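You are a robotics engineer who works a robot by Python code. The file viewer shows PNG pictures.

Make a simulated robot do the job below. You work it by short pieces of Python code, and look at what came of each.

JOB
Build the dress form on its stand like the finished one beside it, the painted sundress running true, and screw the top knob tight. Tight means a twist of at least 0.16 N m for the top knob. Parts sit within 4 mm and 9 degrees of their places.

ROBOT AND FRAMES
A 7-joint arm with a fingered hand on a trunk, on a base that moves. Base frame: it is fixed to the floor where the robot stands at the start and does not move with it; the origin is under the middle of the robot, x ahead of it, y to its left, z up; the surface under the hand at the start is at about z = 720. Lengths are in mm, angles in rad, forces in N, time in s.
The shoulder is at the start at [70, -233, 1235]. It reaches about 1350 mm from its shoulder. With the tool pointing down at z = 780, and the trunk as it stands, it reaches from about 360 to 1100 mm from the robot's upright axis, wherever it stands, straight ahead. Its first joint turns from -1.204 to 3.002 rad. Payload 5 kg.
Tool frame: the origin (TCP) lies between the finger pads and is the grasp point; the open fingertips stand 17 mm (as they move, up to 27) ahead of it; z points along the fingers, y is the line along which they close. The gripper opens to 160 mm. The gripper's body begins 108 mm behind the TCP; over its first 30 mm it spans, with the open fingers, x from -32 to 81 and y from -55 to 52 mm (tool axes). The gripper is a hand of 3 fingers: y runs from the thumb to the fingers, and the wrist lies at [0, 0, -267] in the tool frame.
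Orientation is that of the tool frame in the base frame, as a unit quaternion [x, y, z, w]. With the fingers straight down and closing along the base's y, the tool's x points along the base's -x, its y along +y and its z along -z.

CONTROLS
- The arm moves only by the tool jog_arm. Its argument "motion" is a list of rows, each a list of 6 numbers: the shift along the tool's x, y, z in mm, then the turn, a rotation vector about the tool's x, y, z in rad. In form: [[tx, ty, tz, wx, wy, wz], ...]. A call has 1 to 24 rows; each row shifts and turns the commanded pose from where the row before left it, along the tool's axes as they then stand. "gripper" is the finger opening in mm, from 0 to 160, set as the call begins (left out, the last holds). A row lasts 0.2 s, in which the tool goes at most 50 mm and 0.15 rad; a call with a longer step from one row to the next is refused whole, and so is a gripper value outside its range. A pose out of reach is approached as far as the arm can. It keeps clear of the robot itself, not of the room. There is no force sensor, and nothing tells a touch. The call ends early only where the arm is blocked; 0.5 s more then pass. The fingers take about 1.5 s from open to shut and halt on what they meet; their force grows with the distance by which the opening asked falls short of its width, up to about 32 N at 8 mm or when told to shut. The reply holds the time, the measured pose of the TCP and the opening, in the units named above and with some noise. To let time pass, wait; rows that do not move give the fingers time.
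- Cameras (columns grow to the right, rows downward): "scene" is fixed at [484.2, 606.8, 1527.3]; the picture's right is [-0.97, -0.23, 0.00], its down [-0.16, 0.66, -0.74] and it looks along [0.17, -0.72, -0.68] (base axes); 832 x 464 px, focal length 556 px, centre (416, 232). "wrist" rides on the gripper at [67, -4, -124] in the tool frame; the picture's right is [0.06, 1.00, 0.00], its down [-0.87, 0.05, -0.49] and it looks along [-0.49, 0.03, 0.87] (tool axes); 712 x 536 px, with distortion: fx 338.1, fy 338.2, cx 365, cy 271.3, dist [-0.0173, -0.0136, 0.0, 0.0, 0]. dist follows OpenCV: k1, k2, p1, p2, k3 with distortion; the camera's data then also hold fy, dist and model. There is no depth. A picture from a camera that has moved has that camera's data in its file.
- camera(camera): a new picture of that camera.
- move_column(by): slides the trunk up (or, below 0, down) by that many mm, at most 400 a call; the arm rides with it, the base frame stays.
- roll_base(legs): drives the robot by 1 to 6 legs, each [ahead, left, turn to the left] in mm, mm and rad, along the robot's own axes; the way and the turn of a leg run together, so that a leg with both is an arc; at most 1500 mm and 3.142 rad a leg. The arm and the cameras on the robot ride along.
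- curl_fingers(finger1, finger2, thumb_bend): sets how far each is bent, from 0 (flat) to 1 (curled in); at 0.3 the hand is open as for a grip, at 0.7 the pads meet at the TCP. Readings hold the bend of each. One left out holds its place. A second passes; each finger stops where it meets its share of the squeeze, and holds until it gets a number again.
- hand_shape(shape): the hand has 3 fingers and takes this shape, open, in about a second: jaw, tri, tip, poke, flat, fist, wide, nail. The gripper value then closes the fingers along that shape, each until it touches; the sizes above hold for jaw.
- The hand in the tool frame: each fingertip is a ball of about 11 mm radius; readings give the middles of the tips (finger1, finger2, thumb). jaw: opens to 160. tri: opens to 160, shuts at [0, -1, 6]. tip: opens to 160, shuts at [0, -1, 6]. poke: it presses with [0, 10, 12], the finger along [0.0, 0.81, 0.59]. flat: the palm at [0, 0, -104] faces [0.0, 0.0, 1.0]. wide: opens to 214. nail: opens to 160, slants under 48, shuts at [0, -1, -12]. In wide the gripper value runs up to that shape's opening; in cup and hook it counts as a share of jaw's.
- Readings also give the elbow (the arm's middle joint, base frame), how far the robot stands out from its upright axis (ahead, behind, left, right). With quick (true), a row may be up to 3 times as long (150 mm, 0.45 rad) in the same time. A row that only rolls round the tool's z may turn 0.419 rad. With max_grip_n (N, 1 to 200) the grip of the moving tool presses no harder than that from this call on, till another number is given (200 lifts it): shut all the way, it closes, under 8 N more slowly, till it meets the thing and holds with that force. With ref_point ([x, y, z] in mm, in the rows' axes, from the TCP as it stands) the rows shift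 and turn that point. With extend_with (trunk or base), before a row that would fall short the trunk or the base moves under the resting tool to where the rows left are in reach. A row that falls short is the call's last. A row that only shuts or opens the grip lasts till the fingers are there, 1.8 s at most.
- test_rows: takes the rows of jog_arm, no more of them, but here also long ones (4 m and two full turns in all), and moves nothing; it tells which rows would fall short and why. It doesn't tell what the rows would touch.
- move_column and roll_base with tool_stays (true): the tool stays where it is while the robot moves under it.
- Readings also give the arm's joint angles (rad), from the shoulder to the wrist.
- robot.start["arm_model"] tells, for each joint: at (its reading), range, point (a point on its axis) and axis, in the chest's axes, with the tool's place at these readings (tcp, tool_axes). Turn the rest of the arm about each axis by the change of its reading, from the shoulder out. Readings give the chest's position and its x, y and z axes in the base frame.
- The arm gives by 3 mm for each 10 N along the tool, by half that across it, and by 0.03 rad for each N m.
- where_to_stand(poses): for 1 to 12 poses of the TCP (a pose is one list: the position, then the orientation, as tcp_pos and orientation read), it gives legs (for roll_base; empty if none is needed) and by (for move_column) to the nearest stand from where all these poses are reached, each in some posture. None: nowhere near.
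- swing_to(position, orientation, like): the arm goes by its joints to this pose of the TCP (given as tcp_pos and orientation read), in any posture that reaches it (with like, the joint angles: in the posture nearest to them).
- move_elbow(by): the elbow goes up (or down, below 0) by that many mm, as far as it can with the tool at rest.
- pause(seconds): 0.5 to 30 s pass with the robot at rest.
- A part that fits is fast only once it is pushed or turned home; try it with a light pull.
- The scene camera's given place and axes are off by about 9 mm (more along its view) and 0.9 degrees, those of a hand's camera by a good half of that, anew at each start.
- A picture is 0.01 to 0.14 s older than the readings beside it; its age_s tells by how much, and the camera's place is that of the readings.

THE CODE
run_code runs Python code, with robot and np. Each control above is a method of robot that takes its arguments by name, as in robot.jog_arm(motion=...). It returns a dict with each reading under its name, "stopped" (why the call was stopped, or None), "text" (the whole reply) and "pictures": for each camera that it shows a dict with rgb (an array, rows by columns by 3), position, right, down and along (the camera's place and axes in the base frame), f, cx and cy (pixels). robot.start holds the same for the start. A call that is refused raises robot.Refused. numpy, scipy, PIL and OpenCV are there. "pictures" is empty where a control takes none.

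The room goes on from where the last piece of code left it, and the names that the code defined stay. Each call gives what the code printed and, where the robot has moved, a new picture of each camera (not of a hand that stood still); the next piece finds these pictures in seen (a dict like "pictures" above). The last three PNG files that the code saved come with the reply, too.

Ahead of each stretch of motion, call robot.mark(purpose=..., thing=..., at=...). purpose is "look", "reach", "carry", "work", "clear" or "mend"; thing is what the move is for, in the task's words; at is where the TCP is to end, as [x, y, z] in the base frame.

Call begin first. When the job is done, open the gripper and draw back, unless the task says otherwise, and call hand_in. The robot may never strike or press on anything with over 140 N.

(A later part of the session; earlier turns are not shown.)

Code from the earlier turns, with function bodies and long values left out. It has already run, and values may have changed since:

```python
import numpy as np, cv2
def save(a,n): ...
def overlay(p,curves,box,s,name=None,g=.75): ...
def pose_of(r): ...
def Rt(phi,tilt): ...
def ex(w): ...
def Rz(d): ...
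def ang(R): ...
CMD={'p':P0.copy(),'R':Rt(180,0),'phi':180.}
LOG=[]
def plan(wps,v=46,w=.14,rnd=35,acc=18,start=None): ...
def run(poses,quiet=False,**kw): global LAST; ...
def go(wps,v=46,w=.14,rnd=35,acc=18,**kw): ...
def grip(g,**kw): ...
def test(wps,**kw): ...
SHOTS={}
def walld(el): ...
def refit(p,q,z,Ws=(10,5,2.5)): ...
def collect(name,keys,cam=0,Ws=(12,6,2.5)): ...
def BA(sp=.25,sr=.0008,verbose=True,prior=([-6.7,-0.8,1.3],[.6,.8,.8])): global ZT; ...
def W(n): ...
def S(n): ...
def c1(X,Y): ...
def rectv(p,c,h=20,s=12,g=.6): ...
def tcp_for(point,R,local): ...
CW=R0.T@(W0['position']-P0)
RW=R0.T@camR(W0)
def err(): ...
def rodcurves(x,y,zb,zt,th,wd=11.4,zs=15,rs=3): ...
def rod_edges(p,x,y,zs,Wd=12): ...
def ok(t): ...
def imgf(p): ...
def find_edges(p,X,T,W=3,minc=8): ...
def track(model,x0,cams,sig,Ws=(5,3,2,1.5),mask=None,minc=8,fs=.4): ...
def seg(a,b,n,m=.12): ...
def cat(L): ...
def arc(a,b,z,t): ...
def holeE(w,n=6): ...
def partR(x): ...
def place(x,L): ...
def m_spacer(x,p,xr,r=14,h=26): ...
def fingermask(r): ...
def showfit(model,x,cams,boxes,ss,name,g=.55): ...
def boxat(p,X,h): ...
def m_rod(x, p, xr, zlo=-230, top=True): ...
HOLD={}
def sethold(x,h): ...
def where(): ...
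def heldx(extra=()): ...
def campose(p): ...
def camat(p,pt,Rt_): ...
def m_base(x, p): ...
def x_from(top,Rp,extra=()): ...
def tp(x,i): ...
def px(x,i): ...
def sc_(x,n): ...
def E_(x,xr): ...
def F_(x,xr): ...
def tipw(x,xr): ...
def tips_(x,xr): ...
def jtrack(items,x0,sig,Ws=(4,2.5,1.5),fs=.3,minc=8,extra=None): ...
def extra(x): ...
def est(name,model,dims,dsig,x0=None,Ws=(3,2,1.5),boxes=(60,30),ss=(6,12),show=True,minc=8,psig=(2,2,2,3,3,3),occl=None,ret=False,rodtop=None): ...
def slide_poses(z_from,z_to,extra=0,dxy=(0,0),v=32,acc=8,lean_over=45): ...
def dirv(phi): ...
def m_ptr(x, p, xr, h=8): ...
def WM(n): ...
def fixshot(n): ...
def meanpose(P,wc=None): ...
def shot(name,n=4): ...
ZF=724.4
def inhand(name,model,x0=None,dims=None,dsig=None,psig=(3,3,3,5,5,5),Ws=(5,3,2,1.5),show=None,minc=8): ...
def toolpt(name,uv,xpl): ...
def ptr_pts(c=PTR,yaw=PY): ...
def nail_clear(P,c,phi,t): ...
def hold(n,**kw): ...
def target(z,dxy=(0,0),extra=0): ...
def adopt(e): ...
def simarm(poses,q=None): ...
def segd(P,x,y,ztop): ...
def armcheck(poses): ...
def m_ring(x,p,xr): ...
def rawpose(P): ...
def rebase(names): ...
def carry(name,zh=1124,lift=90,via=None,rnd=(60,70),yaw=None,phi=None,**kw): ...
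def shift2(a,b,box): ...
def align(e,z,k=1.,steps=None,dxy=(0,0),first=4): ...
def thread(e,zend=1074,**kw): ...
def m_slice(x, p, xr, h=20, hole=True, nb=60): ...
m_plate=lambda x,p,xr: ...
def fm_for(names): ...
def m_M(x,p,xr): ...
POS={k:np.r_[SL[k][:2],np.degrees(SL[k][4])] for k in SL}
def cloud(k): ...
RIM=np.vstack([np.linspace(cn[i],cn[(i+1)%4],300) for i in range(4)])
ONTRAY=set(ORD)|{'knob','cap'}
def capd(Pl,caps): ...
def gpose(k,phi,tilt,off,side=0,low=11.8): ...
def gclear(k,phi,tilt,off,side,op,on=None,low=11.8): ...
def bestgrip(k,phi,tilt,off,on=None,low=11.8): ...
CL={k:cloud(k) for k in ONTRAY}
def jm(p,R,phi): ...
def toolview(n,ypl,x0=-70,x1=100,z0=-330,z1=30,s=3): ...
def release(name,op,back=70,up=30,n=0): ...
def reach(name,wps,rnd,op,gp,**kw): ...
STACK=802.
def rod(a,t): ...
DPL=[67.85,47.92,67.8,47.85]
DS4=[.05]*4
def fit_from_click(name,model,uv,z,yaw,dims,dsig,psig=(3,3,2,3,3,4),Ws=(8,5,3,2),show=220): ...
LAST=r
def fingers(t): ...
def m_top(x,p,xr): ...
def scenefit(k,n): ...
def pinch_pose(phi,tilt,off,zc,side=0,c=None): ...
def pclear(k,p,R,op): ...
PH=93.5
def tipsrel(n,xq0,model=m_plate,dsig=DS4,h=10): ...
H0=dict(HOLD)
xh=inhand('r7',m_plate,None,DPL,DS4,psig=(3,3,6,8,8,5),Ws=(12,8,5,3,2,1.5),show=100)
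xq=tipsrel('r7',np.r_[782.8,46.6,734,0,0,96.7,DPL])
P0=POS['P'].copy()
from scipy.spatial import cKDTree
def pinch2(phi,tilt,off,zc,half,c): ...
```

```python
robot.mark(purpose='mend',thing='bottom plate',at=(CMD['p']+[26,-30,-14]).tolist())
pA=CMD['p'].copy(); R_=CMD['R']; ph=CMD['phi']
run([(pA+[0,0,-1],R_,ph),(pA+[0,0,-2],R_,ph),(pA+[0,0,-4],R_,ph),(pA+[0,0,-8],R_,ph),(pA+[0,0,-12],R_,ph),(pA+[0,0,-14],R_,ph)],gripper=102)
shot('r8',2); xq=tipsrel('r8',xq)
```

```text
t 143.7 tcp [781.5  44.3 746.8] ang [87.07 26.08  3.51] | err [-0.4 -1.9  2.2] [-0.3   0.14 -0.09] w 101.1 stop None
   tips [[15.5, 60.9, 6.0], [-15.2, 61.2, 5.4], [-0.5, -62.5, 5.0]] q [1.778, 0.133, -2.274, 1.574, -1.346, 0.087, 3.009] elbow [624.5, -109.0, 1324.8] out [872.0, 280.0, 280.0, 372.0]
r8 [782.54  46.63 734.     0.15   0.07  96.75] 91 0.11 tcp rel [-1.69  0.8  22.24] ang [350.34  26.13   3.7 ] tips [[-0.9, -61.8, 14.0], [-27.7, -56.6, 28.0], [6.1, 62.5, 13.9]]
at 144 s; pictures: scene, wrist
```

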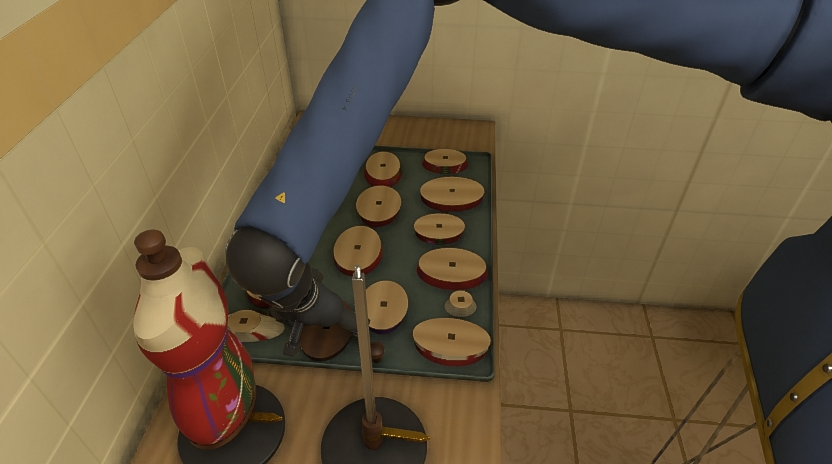

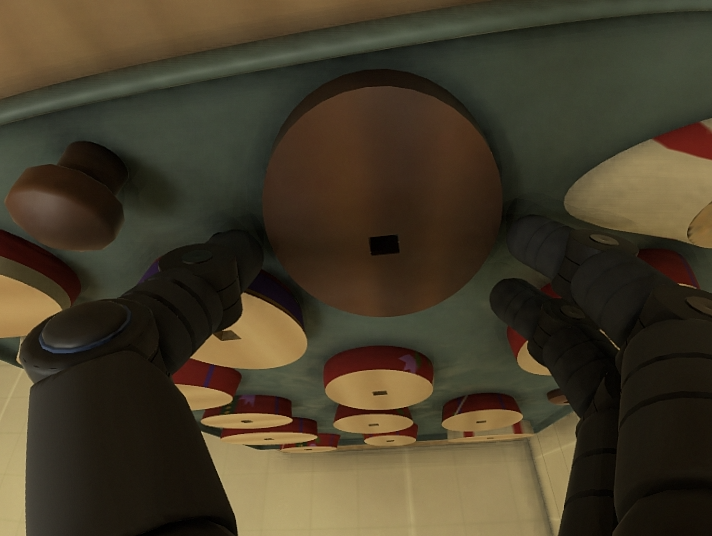

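```python
grip(86,max_grip_n=6)
ps=plan([(CMD['p']+[26,-30,0],CMD['R'],CMD['phi'])],v=9,acc=3); armcheck(ps); run(ps)
shot('r9',4); xq=tipsrel('r9',xq+np.r_[26,-30,np.zeros(8)])
```

```text
t 144.6 tcp [781.4  44.5 746.7] ang [87.07 26.08  3.51] | err [-0.5 -1.7  2.1] [-0.3   0.14 -0.09] w 90.7 stop None
   tips [[14.9, 55.8, 6.2], [-14.9, 54.7, 5.6], [0.8, -57.4, 5.2]] q [1.778, 0.133, -2.274, 1.576, -1.346, 0.087, 3.011] elbow [624.5, -109.0, 1324.8] out [871.0, 280.0, 280.0, 372.0]
   wrist/forearm axis to rod [129. 127.] to finished form 109 joint margin -0.0 last q [ 1.78  0.16 -2.3   1.53 -1.32  0.09  2.94]
t 146.3 tcp [807.2  13.9 747.1] ang [87.06 25.92  3.5 ] | err [-0.7 -2.3  2.5] [-0.14  0.13 -0.08] w 86.2 stop None
   tips [[15.0, 54.2, 5.9], [-15.1, 50.3, 5.6], [-0.3, -57.6, 5.5]] q [1.782, 0.161, -2.302, 1.532, -1.323, 0.089, 2.943] elbow [623.5, -123.8, 1326.8] out [896.0, 280.0, 280.0, 390.0]
r9 [807.54  16.7  734.07   0.18   0.09  96.97] 90 0.09 tcp rel [-1.96 -0.15 22.2 ] ang [350.1   26.11   3.74] tips [[-0.7, -56.1, 13.9], [-26.4, -46.7, 27.1], [5.2, 56.6, 13.6]]
at 146 s; pictures: scene, wrist
```

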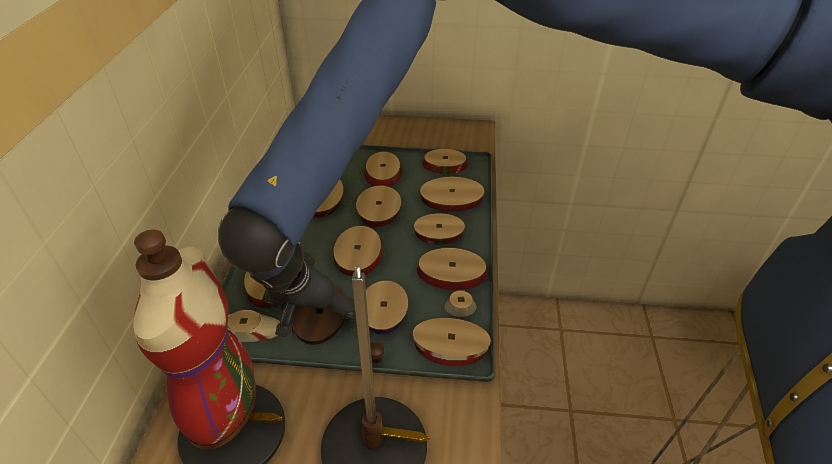

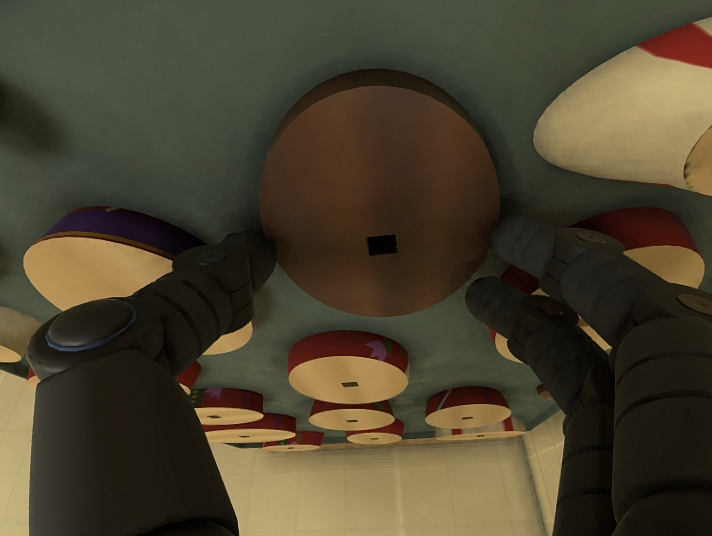

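```python
POS['P']=np.r_[xq[:2],xq[5]]; CL['P']=cloud('P')
gp,gR=pinch2(POS['P'][2]+90,26,0,ZF+11.5,68,POS['P'][:2]); a0=ang(gR)[0]; pre=gp+[0,0,20]
print(pclear('P',gp,gR,146))
robot.mark(purpose='mend',thing='bottom plate',at=gp.tolist())
pA=CMD['p'].copy(); R_=CMD['R']; ph=CMD['phi']
run([(pA+[0,0,z],R_,ph) for z in (0,1.5,7,16,26)],gripper=98,quiet=True)
wps=[(CMD['p']+[0,0,8],Rz(25)@CMD['R'],ph+25),(gp+[0,0,36],Rz(-15)@gR,a0-15),(pre,gR,a0)]
ps=plan(wps,rnd=30,acc=14); armcheck(ps); t=test(wps,rnd=30,acc=14)
print('lowest tip',min((p_+R2@np.array(t_))[2]-ZF for p_,R2,_ in ps for t_ in ([15,84,6],[0,-85,5])))
if ok(t):
    run(ps,gripper=146); shot('r10',4); xq=tipsrel('r10',xq)
```

```text
(array([ 6.2, 15.2,  4.9]), np.float64(14.4), 'H')
   wrist/forearm axis to rod [126. 126.] to finished form 116 joint margin 0.09 last q [ 1.96  0.45 -2.48  1.95 -0.62 -0.35  1.32]
15 every row is in reach
fingertips at the last pose, as now bent (base frame): [[799.0, 75.0, 756.0], [826.0, 75.0, 769.0], [816.0, -46.0, 758.0]]
lowest tip 31.395561346752515
t 152.1 tcp [811.3  15.4 763.1] ang [182.13  25.83   2.1 ] | err [-0.5 -1.6 -1.2] [-0.62  0.02 -0.09] w 146.0 stop None
   tips [[14.9, 83.1, 6.7], [-15.2, 83.5, 7.1], [0.2, -84.8, 6.0]] q [1.744, 0.613, -2.14, 1.927, -0.89, -0.44, 1.192] elbow [543.6, -361.2, 1302.2] out [840.0, 280.0, 280.0, 630.0]
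r10 [806.99  15.96 734.18   0.1    0.09  96.94] 97 0.09 tcp rel [-0.39 -4.92 40.13] ang [85.21 25.94  2.18] tips [[83.7, -1.5, 30.8], [81.3, -28.6, 43.6], [-84.8, -0.3, 31.4]]
at 152 s; pictures: scene, wrist
```

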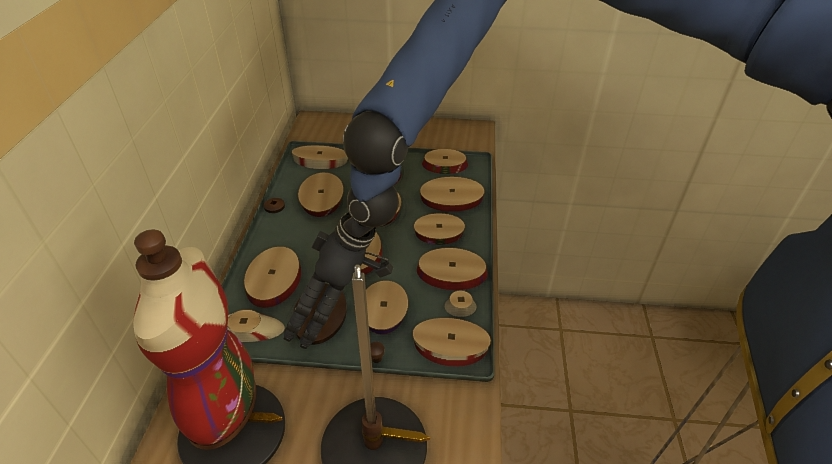

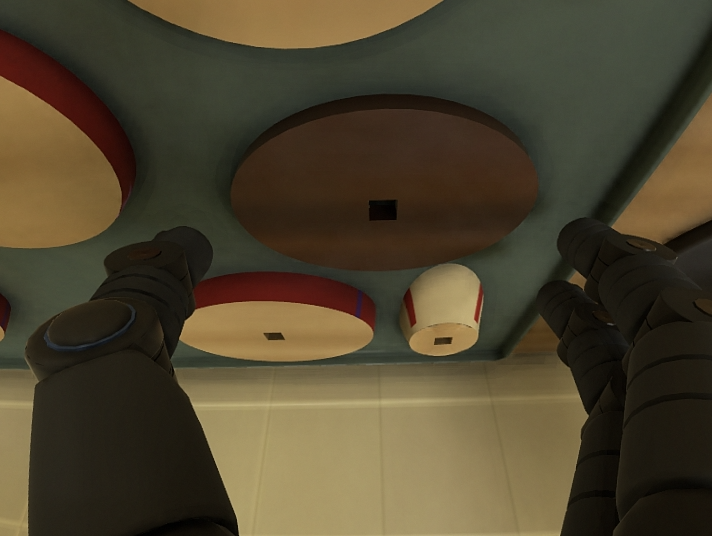

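```python
go([(CMD['p']+dirv(187)*.9+[0,0,-21],CMD['R'],CMD['phi'])],v=10,acc=4); shot('r11',4); xq=tipsrel('r11',xq)
```

```text
t 153.1 tcp [811.5  14.3 744. ] ang [182.02  25.83   2.13] | err [ 0.6 -2.6  0.7] [-0.59  0.02 -0.21] w 146.1 stop None
   tips [[14.9, 83.1, 6.7], [-15.2, 83.5, 7.1], [0.2, -84.8, 6.0]] q [1.714, 0.611, -2.143, 1.913, -0.869, -0.461, 1.176] elbow [546.3, -358.3, 1285.6] out [839.0, 280.0, 280.0, 629.0]
r11 [807.29  16.04 733.78   0.09   0.09  97.  ] 99 0.1 tcp rel [-0.8  -3.7  20.24] ang [85.11 25.97  2.21] tips [[83.3, -0.4, 10.9], [80.9, -27.5, 23.7], [-85.2, 1.1, 11.5]]
at 153 s; pictures: scene, wrist
```

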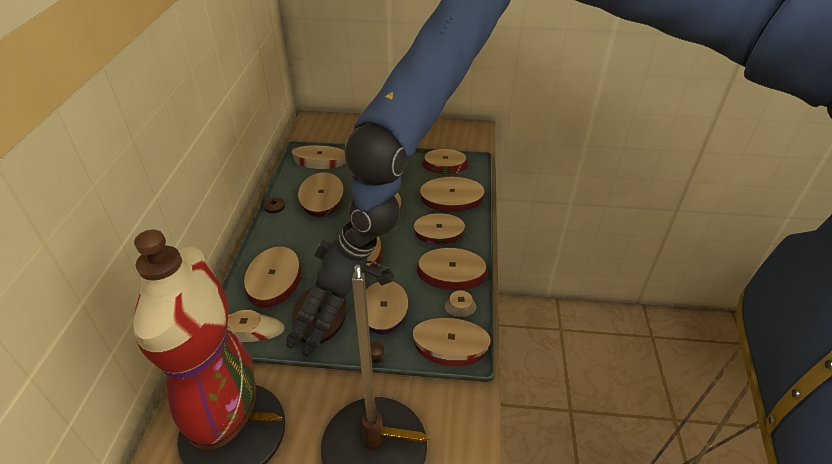

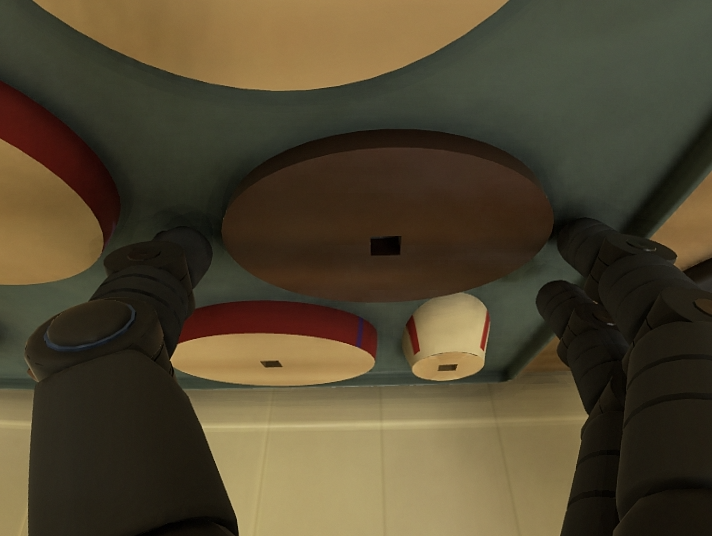

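```python
run([(CMD['p']+[0,0,-1],CMD['R'],CMD['phi'])],quiet=True)
grip(124,max_grip_n=12); hold(3); shot('r12',4); xq=tipsrel('r12',xq)
HOLD.update(yaw=99.2); xh=inhand('r12',m_plate,xq,dsig=DS4); H0=dict(HOLD)
robot.mark(purpose='carry',thing='bottom plate',at=target(STACK)[0].tolist())
go([(CMD['p']+[0,0,17],CMD['R'],CMD['phi'])],v=7,acc=3); shot('r13',4)
xh=inhand('r13',m_plate,None,DPL,DS4,psig=(3,3,6,8,8,5),Ws=(12,8,5,3,2,1.5),show=190); print(xh)
```

```text
t 154.3 tcp [810.9  14.9 746.7] ang [182.07  25.69   1.88] | err [-0.  -2.   4.4] [-0.84  0.15 -0.14] w 136.1 stop None
   tips [[15.2, 78.2, 6.8], [-15.1, 70.9, 8.8], [-0.2, -75.4, 5.3]] q [1.714, 0.609, -2.142, 1.909, -0.874, -0.459, 1.178] elbow [546.2, -358.0, 1287.7] out [841.0, 280.0, 280.0, 628.0]
t 155.4 tcp [811.7  14.6 745.9] ang [182.1   25.8    1.99] | err [ 0.8 -2.3  3.6] [-0.73  0.04 -0.12] w 124.0 stop None
   tips [[15.1, 78.9, 6.0], [-15.0, 64.0, 8.5], [-0.5, -72.5, 5.3]] q [1.714, 0.609, -2.143, 1.909, -0.871, -0.459, 1.176] elbow [550.2, -359.7, 1286.4] out [841.0, 280.0, 280.0, 628.0]
r12 [806.75  18.4  733.73   0.17   0.14  97.56] 94 0.09 tcp rel [-3.49 -4.18 20.84] ang [84.56 26.01  2.  ] tips [[76.5, -0.8, 11.6], [58.6, -27.4, 22.0], [-75.7, -0.1, 13.8]]
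   in hand [13.22  2.35 16.84] world tilt/yaw [ 0.2  0.1 97.6] moved [ 2.37  3.58 -2.41] [40.2 -4.8 85.2] n 94 med 0.09
t 156.7 tcp [810.7  14.3 760.4] ang [182.02  25.83   2.13] | err [-0.2 -2.6  1.1] [-0.59  0.02 -0.21] w 124.3 stop None
   tips [[15.2, 72.7, 6.2], [-15.4, 72.2, 6.5], [0.3, -73.8, 4.6]] q [1.73, 0.618, -2.131, 1.925, -0.892, -0.449, 1.185] elbow [543.3, -361.1, 1294.5] out [840.0, 280.0, 280.0, 632.0]
   in hand [17.21 -1.44 14.1 ] world tilt/yaw [  5.2   5.7 104. ] moved [ 3.99 -3.79 -2.74] [-7.6  5.3 -3.3] n 24 med 0.19
[802.327  14.032 749.536   5.187   5.736 104.033  67.853  47.925  67.8    47.842]
at 157 s; pictures: scene, wrist, a.png
```

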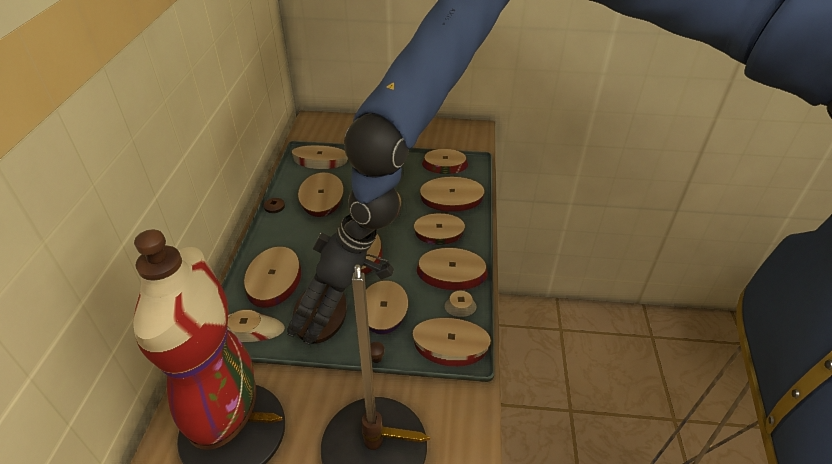

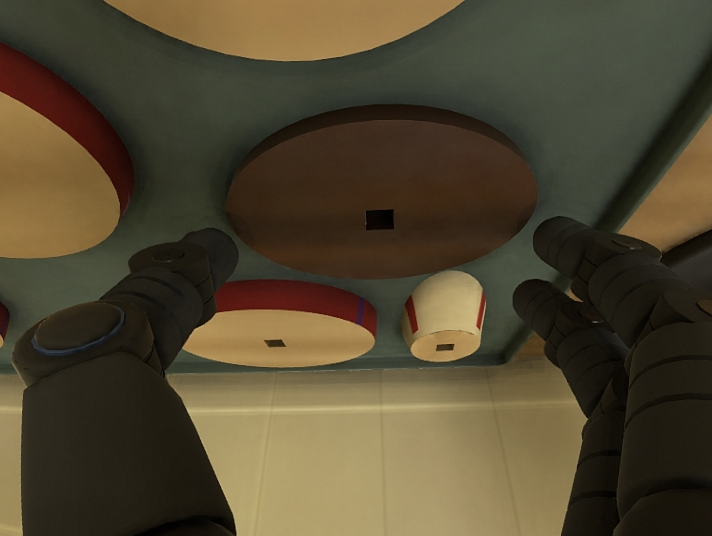

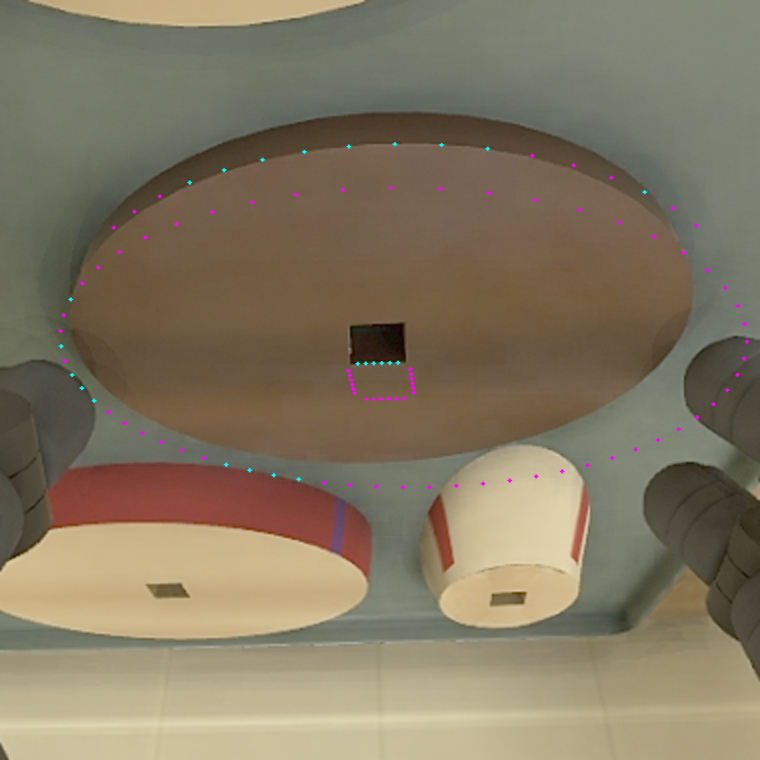

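```python
HOLD.update(H0)
def tipview(n,boxes,s=8,g=.4,xq=None,rr=11):
    w=W(n); p_,R_=meanpose(SHOTS[n][0]); cur=[]
    for t_ in SHOTS[n][0]['r']['fingertips']:
        c=p_+R_@np.array(t_); v=c-w['position']; v/=np.linalg.norm(v); a=np.cross(v,[0,1,0]); a/=np.linalg.norm(a); b=np.cross(v,a); t=np.linspace(0,6.3,60)
        cur+=[c+rr*(np.cos(t)[:,None]*a+np.sin(t)[:,None]*b),c[None]]
    return np.hstack([overlay(w,cur,b_,s,None,g) for b_ in boxes])
bx=[(140,200,250,300),(515,195,625,295)]
save(tipview('r11',bx,7),'a.png'); save(tipview('r12',bx,7),'b.png'); save(tipview('r13',bx,7),'c.png')
for r,c in LOG[-6:]: print(r['time_s'],r['width'],r['bend'],r['fingertips'],r['tcp_pos'])
```

```text
152.1 146.0 [0.34, 0.33, 0.34] [[14.9, 83.1, 6.7], [-15.2, 83.5, 7.1], [0.2, -84.8, 6.0]] [811.3, 15.4, 763.1]
153.1 146.1 [0.34, 0.33, 0.34] [[14.9, 83.1, 6.7], [-15.2, 83.5, 7.1], [0.2, -84.8, 6.0]] [811.5, 14.3, 744.0]
153.4 146.1 [0.34, 0.33, 0.34] [[14.8, 82.4, 5.5], [-15.2, 83.5, 7.1], [0.2, -84.8, 6.0]] [811.6, 14.5, 743.9]
154.3 136.1 [0.36, 0.4, 0.36] [[15.2, 78.2, 6.8], [-15.1, 70.9, 8.8], [-0.2, -75.4, 5.3]] [810.9, 14.9, 746.7]
155.4 124.0 [0.36, 0.43, 0.39] [[15.1, 78.9, 6.0], [-15.0, 64.0, 8.5], [-0.5, -72.5, 5.3]] [811.7, 14.6, 745.9]
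156.7 124.3 [0.39, 0.39, 0.39] [[15.2, 72.7, 6.2], [-15.4, 72.2, 6.5], [0.3, -73.8, 4.6]] [810.7, 14.3, 760.4]
at 157 s; pictures: a.png, b.png, c.png
```

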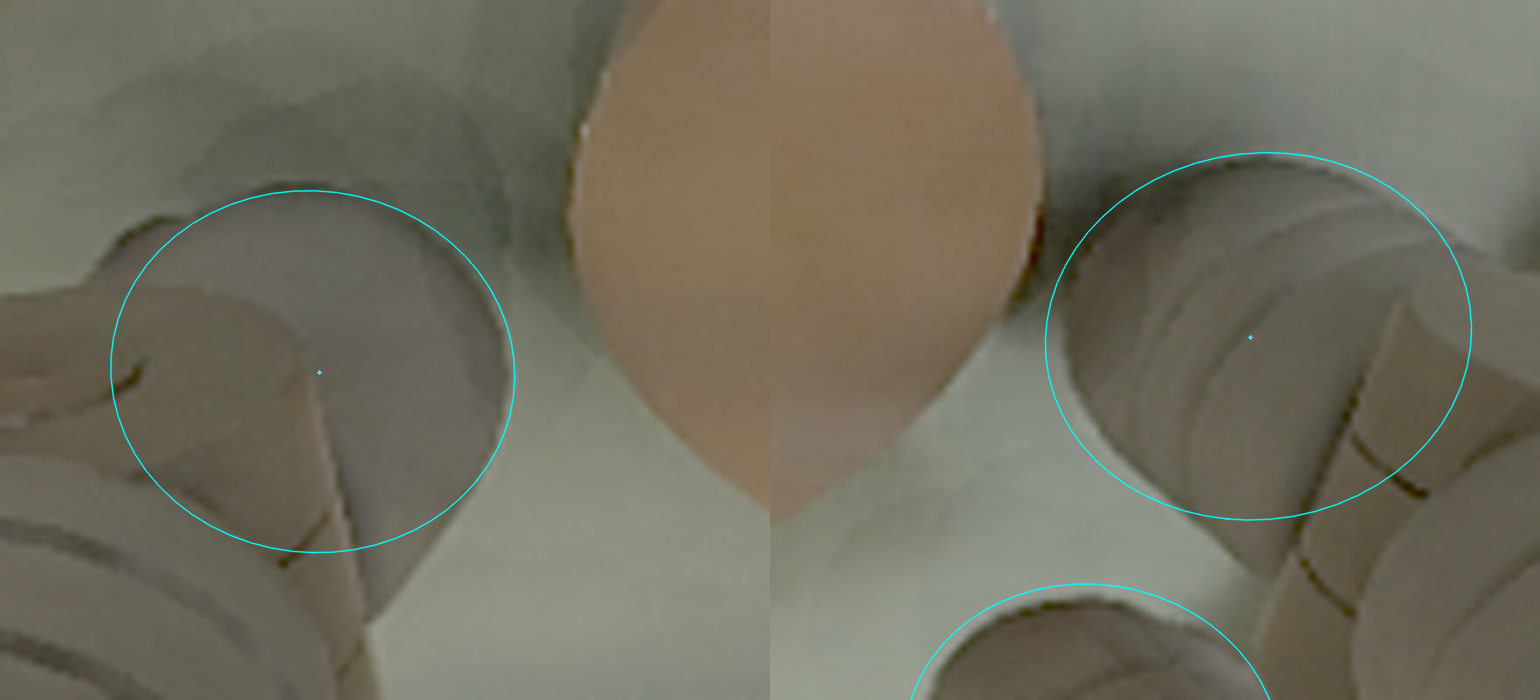

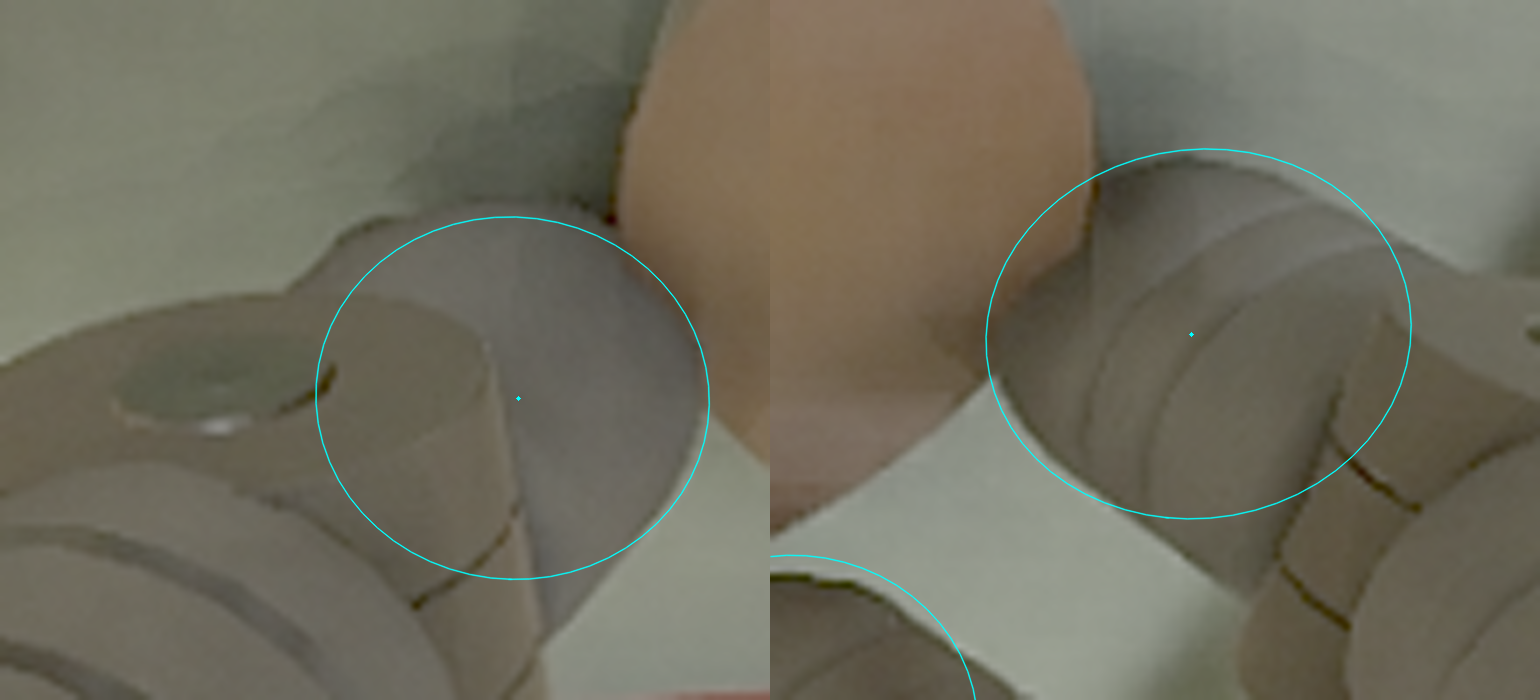

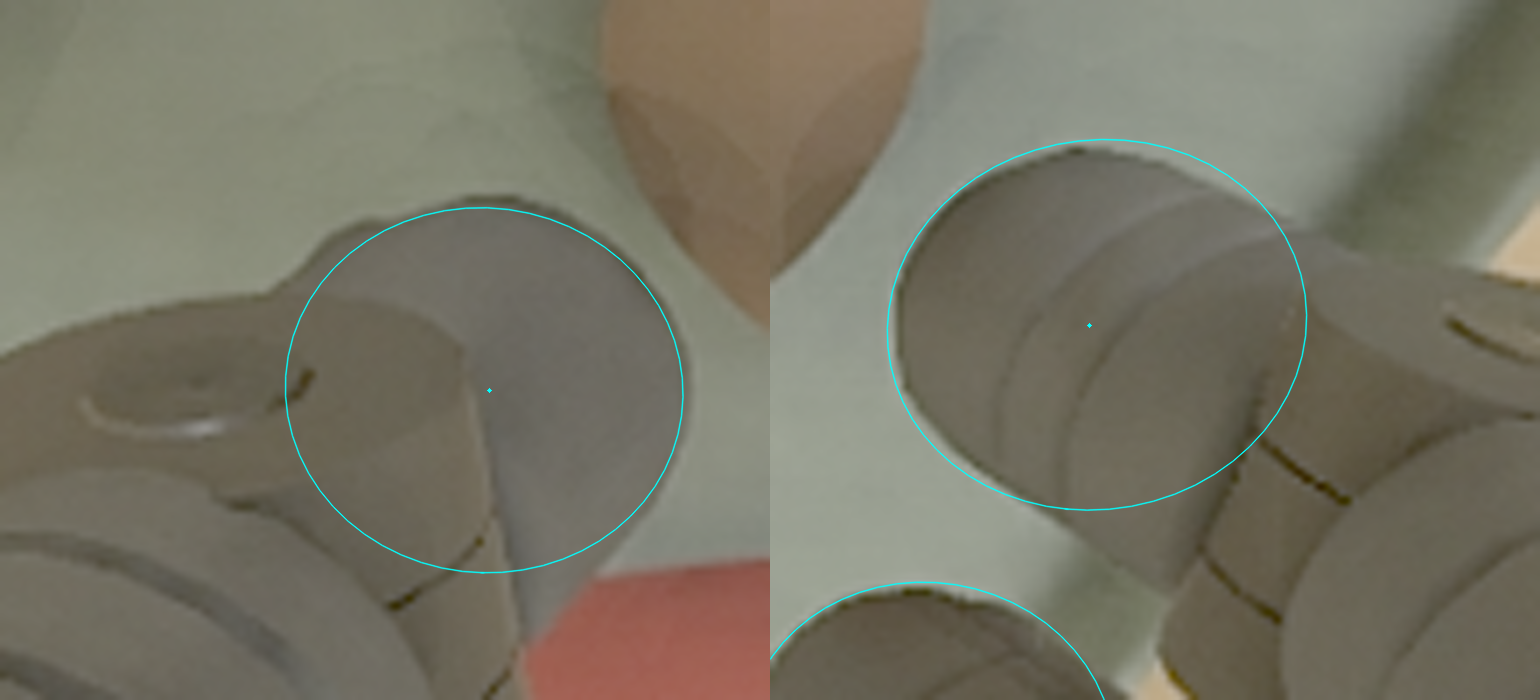

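```python
xq=tipsrel('r13',np.r_[806.8,18,734,0,0,97.5,DPL]); POS['P']=np.r_[xq[:2],xq[5]]; CL['P']=cloud('P')
ep=meanpose(SHOTS['r13'][0])[0]-CMD['p']; print(ep)
a0=POS['P'][2]+90; gR=Rt(a0,0); gp=np.r_[POS['P'][:2],xq[2]-10+11+5.8]+dirv(a0-90)*(-.5)-ep
print(pclear('P',gp,gR,142))
robot.mark(purpose='mend',thing='bottom plate',at=gp.tolist())
wps=[(gp+[0,0,17],gR,a0)]
t=test(wps,acc=12)
if ok(t):
    go(wps,acc=12,gripper=143); shot('r14',4); xq=tipsrel('r14',xq)
```

```text
r13 [806.91  14.37 734.59  -0.15   0.09  98.12] 100 0.11 tcp rel [ 0.94 -3.86 35.28] ang [84.01 25.94  2.42] tips [[74.8, -0.6, 26.1], [70.9, -28.0, 39.2], [-72.4, 2.1, 27.9]]
[-0.259 -0.946  0.546]
(array([5.8, 6. , 2.7]), np.float64(20.1), 'H')
7 every row is in reach
fingertips at the last pose, as now bent (base frame): [[782.0, 83.0, 752.0], [812.0, 87.0, 751.0], [818.0, -60.0, 754.0]]
t 158.6 tcp [806.6  12.6 758.8] ang [187.91  -0.03  -0.46] | err [-0.6 -2.2  1. ] [-0.46 -0.03 -0.21] w 142.2 stop None
   tips [[15.4, 81.6, 6.3], [-15.5, 81.7, 6.6], [-0.6, -84.4, 4.5]] q [1.763, 0.476, -2.135, 1.641, -1.096, 0.129, 1.009] elbow [577.2, -291.4, 1314.8] out [865.0, 280.0, 280.0, 565.0]
r14 [807.59  14.16 734.57   0.01  -0.11  98.27] 80 0.1 tcp rel [-0.19  0.37 33.77] ang [89.72 -0.14 -0.27] tips [[81.5, 15.4, 27.1], [81.4, -15.5, 26.7], [-84.6, 0.2, 29.7]]
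at 159 s; pictures: scene, wrist
```

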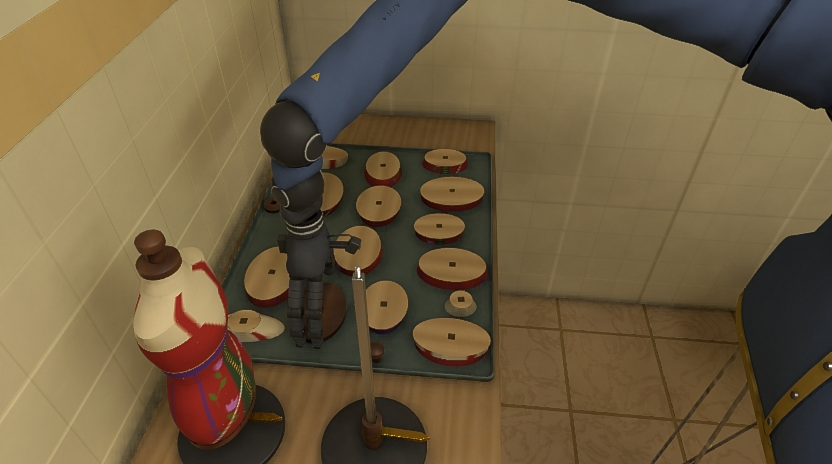

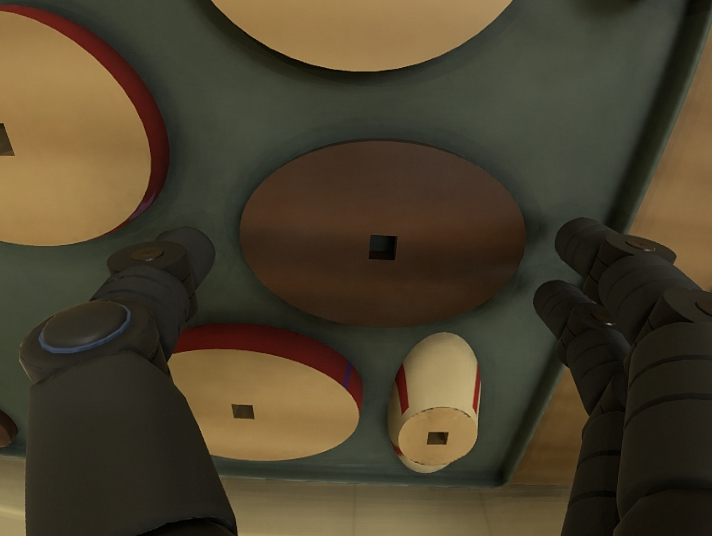

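```python
R_=CMD['R']@ex([-np.radians(.55),0,0]); print(ang(R_))
go([(CMD['p']+[0,0,-18],R_,CMD['phi'])],v=9,acc=4,quiet=True); shot('r15',4); xq=tipsrel('r15',xq)
run([(CMD['p']+[0,0,-z],R_,CMD['phi']) for z in (2.5,5)]); shot('r16',4); xq=tipsrel('r16',xq)
```

```text
(np.float64(188.11920136810352), np.float64(-0.0), np.float64(0.5499999999999999))
r15 [807.33  14.33 734.4   -0.01   0.04  98.37] 83 0.11 tcp rel [-0.07  0.19 16.07] ang [89.71 -0.2   0.3 ] tips [[81.6, 15.2, 10.2], [81.6, -15.7, 9.8], [-84.5, 0.0, 11.1]]
t 160.8 tcp [807.9  11.9 740.3] ang [188.15  -0.09   0.35] | err [ 0.7 -2.9  5.5] [-0.21  0.06  0.03] w 143.0 stop None
   tips [[15.4, 81.6, 6.3], [-15.1, 82.9, 6.6], [-0.3, -83.7, 3.8]] q [1.731, 0.478, -2.133, 1.621, -1.075, 0.119, 0.991] elbow [580.8, -292.7, 1300.4] out [868.0, 280.0, 280.0, 566.0]
r16 [807.79  13.54 732.77  -0.01  -0.01  98.43] 83 0.09 tcp rel [-0.09 -0.3  15.19] ang [89.66 -0.02  0.49] tips [[81.6, 14.6, 9.6], [82.8, -15.9, 9.3], [-83.8, -0.1, 10.7]]
at 161 s; pictures: scene, wrist
```

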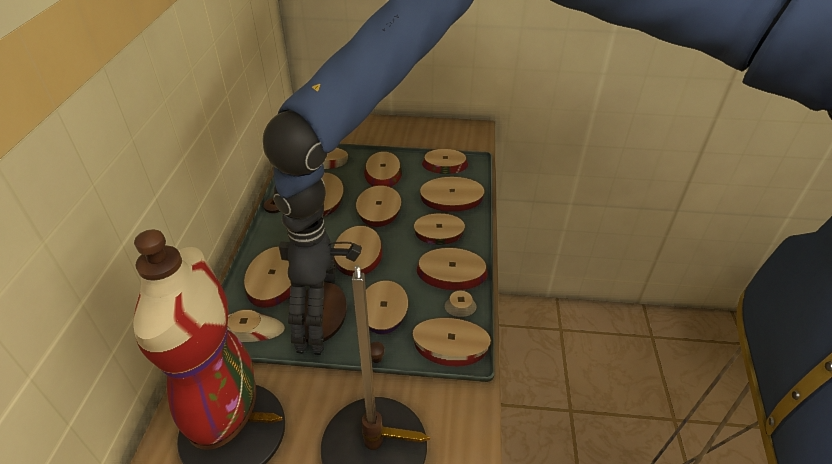

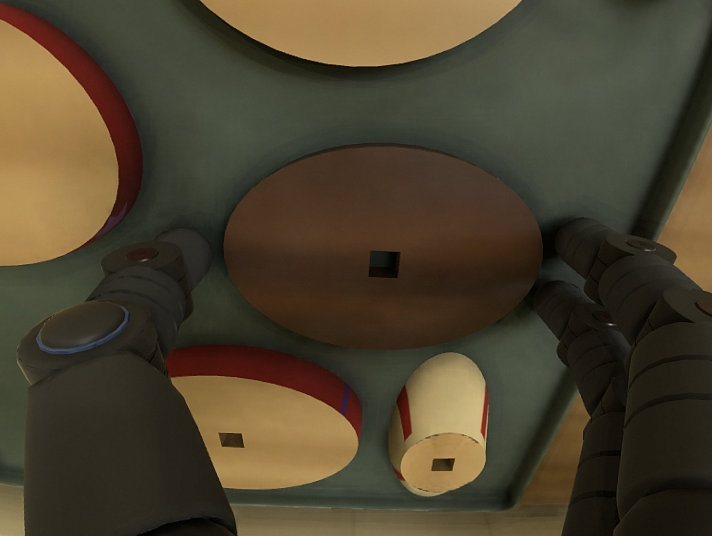

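```python
grip(120,max_grip_n=20); hold(2); shot('r17',4); xq=tipsrel('r17',xq)
save(tipview('r17',[(140,200,270,330),(495,200,625,330)],6),'a.png')
```

```text
t 161.7 tcp [807.8  13.4 741.6] ang [188.15  -0.11   0.12] | err [ 0.6 -1.4  6.8] [-0.44  0.04  0.03] w 132.6 stop None
   tips [[14.7, 75.3, 7.1], [-15.3, 75.5, 7.9], [0.0, -75.5, 6.9]] q [1.735, 0.475, -2.133, 1.62, -1.079, 0.12, 0.991] elbow [579.4, -287.9, 1300.6] out [868.0, 280.0, 280.0, 565.0]
t 162.2 tcp [807.8  13.6 741.2] ang [188.14  -0.2    0.47] | err [ 0.6 -1.2  6.4] [-0.1   0.18  0.02] w 129.6 stop None
   tips [[14.7, 75.3, 7.1], [-15.3, 75.5, 7.9], [-0.1, -74.9, 5.3]] q [1.733, 0.478, -2.131, 1.62, -1.077, 0.12, 0.99] elbow [582.7, -291.6, 1301.7] out [868.0, 280.0, 280.0, 566.0]
r17 [806.49  15.37 732.35   0.01  -0.01  98.72] 75 0.11 tcp rel [-1.51 -1.29 16.71] ang [89.37 -0.08  0.51] tips [[74.0, 12.6, 10.3], [73.9, -17.4, 9.5], [-76.4, -0.6, 10.7]]
at 162 s; pictures: scene, wrist, a.png
```

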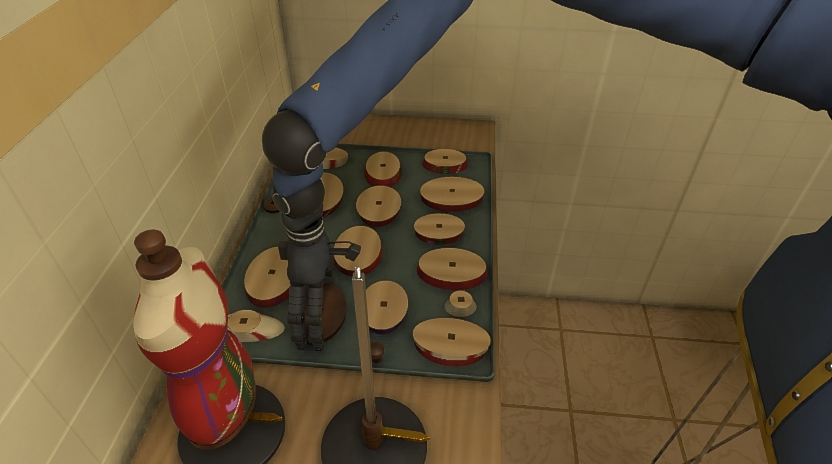

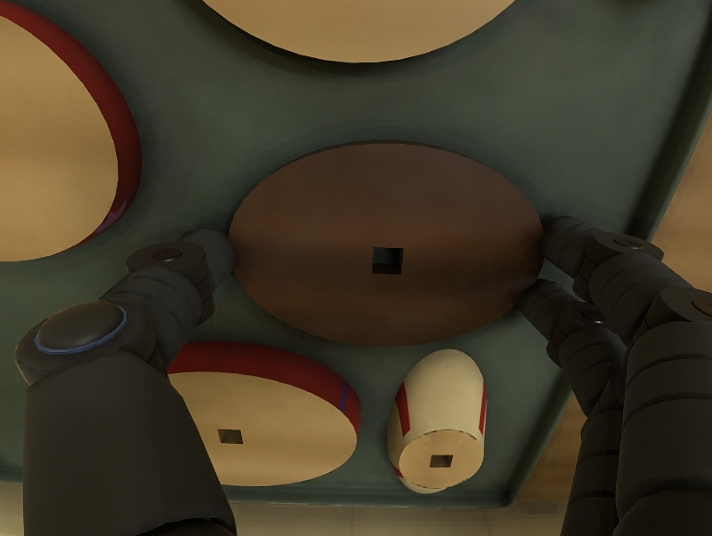

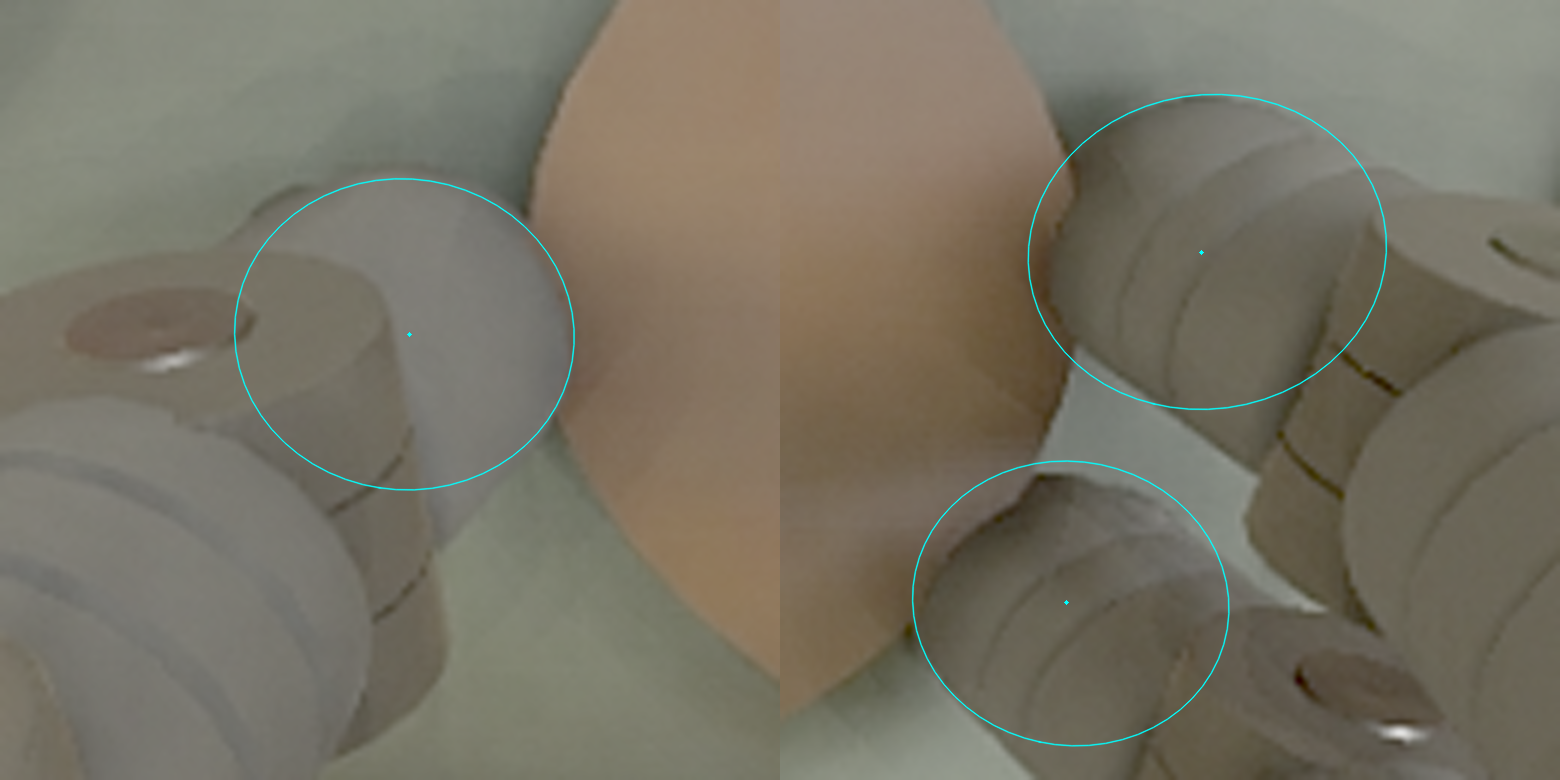

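```python
HOLD.update(yaw=99.2); xh=inhand('r17',m_plate,xq,dsig=DS4); H0=dict(HOLD)
robot.mark(purpose='carry',thing='bottom plate',at=target(STACK)[0].tolist())
go([(CMD['p']+[0,0,18],CMD['R'],CMD['phi'])],v=7,acc=3); shot('r18',4)
xh=inhand('r18',m_plate,None,DPL,DS4,psig=(3,3,6,8,8,5),Ws=(12,8,5,3,2,1.5),show=190); print(xh); xq=tipsrel('r18',xh)
```

```text
in hand [ 1.28  1.35 16.71] world tilt/yaw [ 0.  -0.  98.7] moved [-11.94  -1.    -0.13] [ -0.4 -26.2   5.1] n 75 med 0.11
t 163.3 tcp [806.1  13.2 753.5] ang [188.15  -0.22   0.13] | err [-1.1 -1.6  0.7] [-0.45  0.16  0.03] w 129.4 stop None
   tips [[14.7, 75.3, 7.1], [-15.1, 73.9, 7.2], [-0.1, -74.9, 5.3]] q [1.747, 0.483, -2.122, 1.635, -1.094, 0.126, 0.997] elbow [579.8, -294.7, 1308.4] out [867.0, 280.0, 280.0, 569.0]
   in hand [ 1.32  1.27 17.17] world tilt/yaw [ 0.   0.3 98.8] moved [ 0.04 -0.08  0.45] [-0.3  0.2 -0. ] n 76 med 0.13
[805.203  14.978 745.959   0.037   0.308  98.758  67.848  47.91   67.8    47.85 ]
r18 [805.2   14.98 745.97   0.04   0.3   98.76] 76 0.12 tcp rel [-1.35 -1.29 17.16] ang [89.35  0.09  0.25] tips [[74.1, 12.5, 10.4], [72.4, -17.2, 10.3], [-76.2, -0.5, 11.5]]
at 163 s; pictures: scene, wrist, a.png
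```

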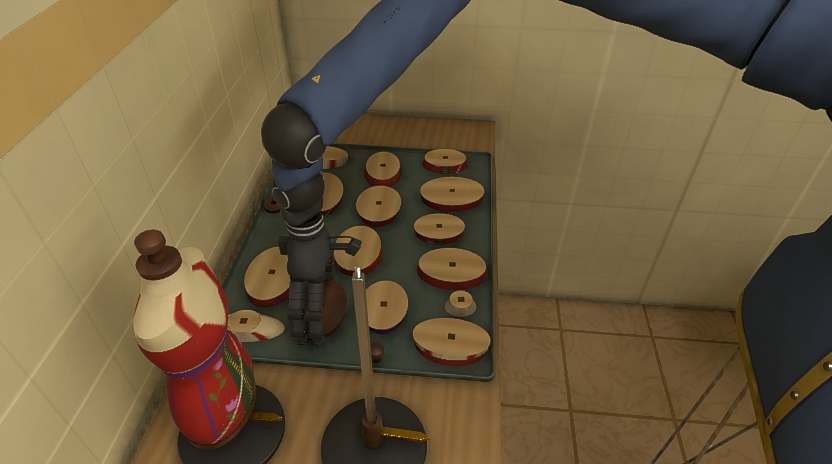

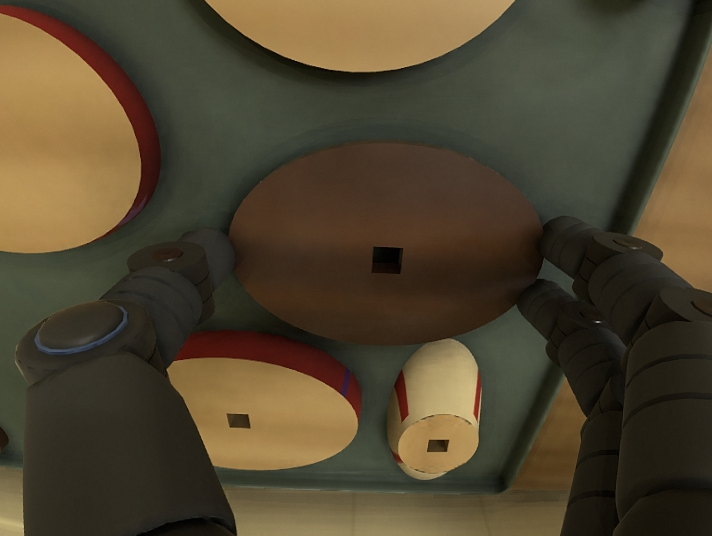

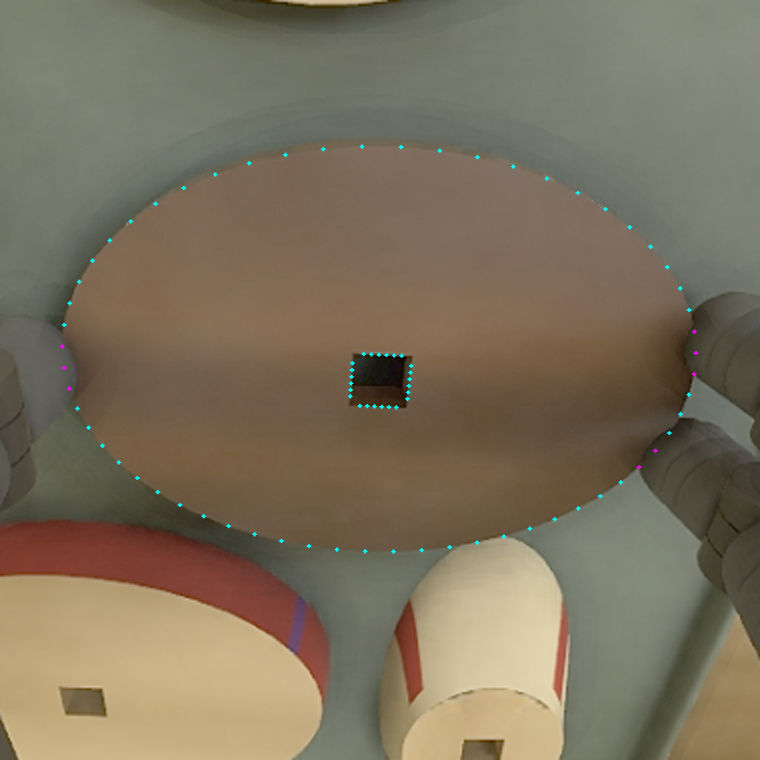

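```python
hold(5,quiet=True); shot('r19',4); xh=inhand('r19',m_plate,None,DPL,DS4); xq=tipsrel('r19',xh); print(LAST['time_s'])
```

```text
in hand [ 1.32  1.26 17.18] world tilt/yaw [ 0.   0.4 98.8] moved [-0.01 -0.    0.01] [-0. -0. -0.] n 75 med 0.12
r19 [805.27  15.   745.83   0.05   0.35  98.78] 75 0.12 tcp rel [-1.35 -1.28 17.16] ang [89.33  0.09  0.23] tips [[74.1, 12.5, 10.3], [72.4, -17.2, 10.3], [-76.2, -0.5, 11.6]]
164.4
at 164 s; pictures: scene, wrist
```

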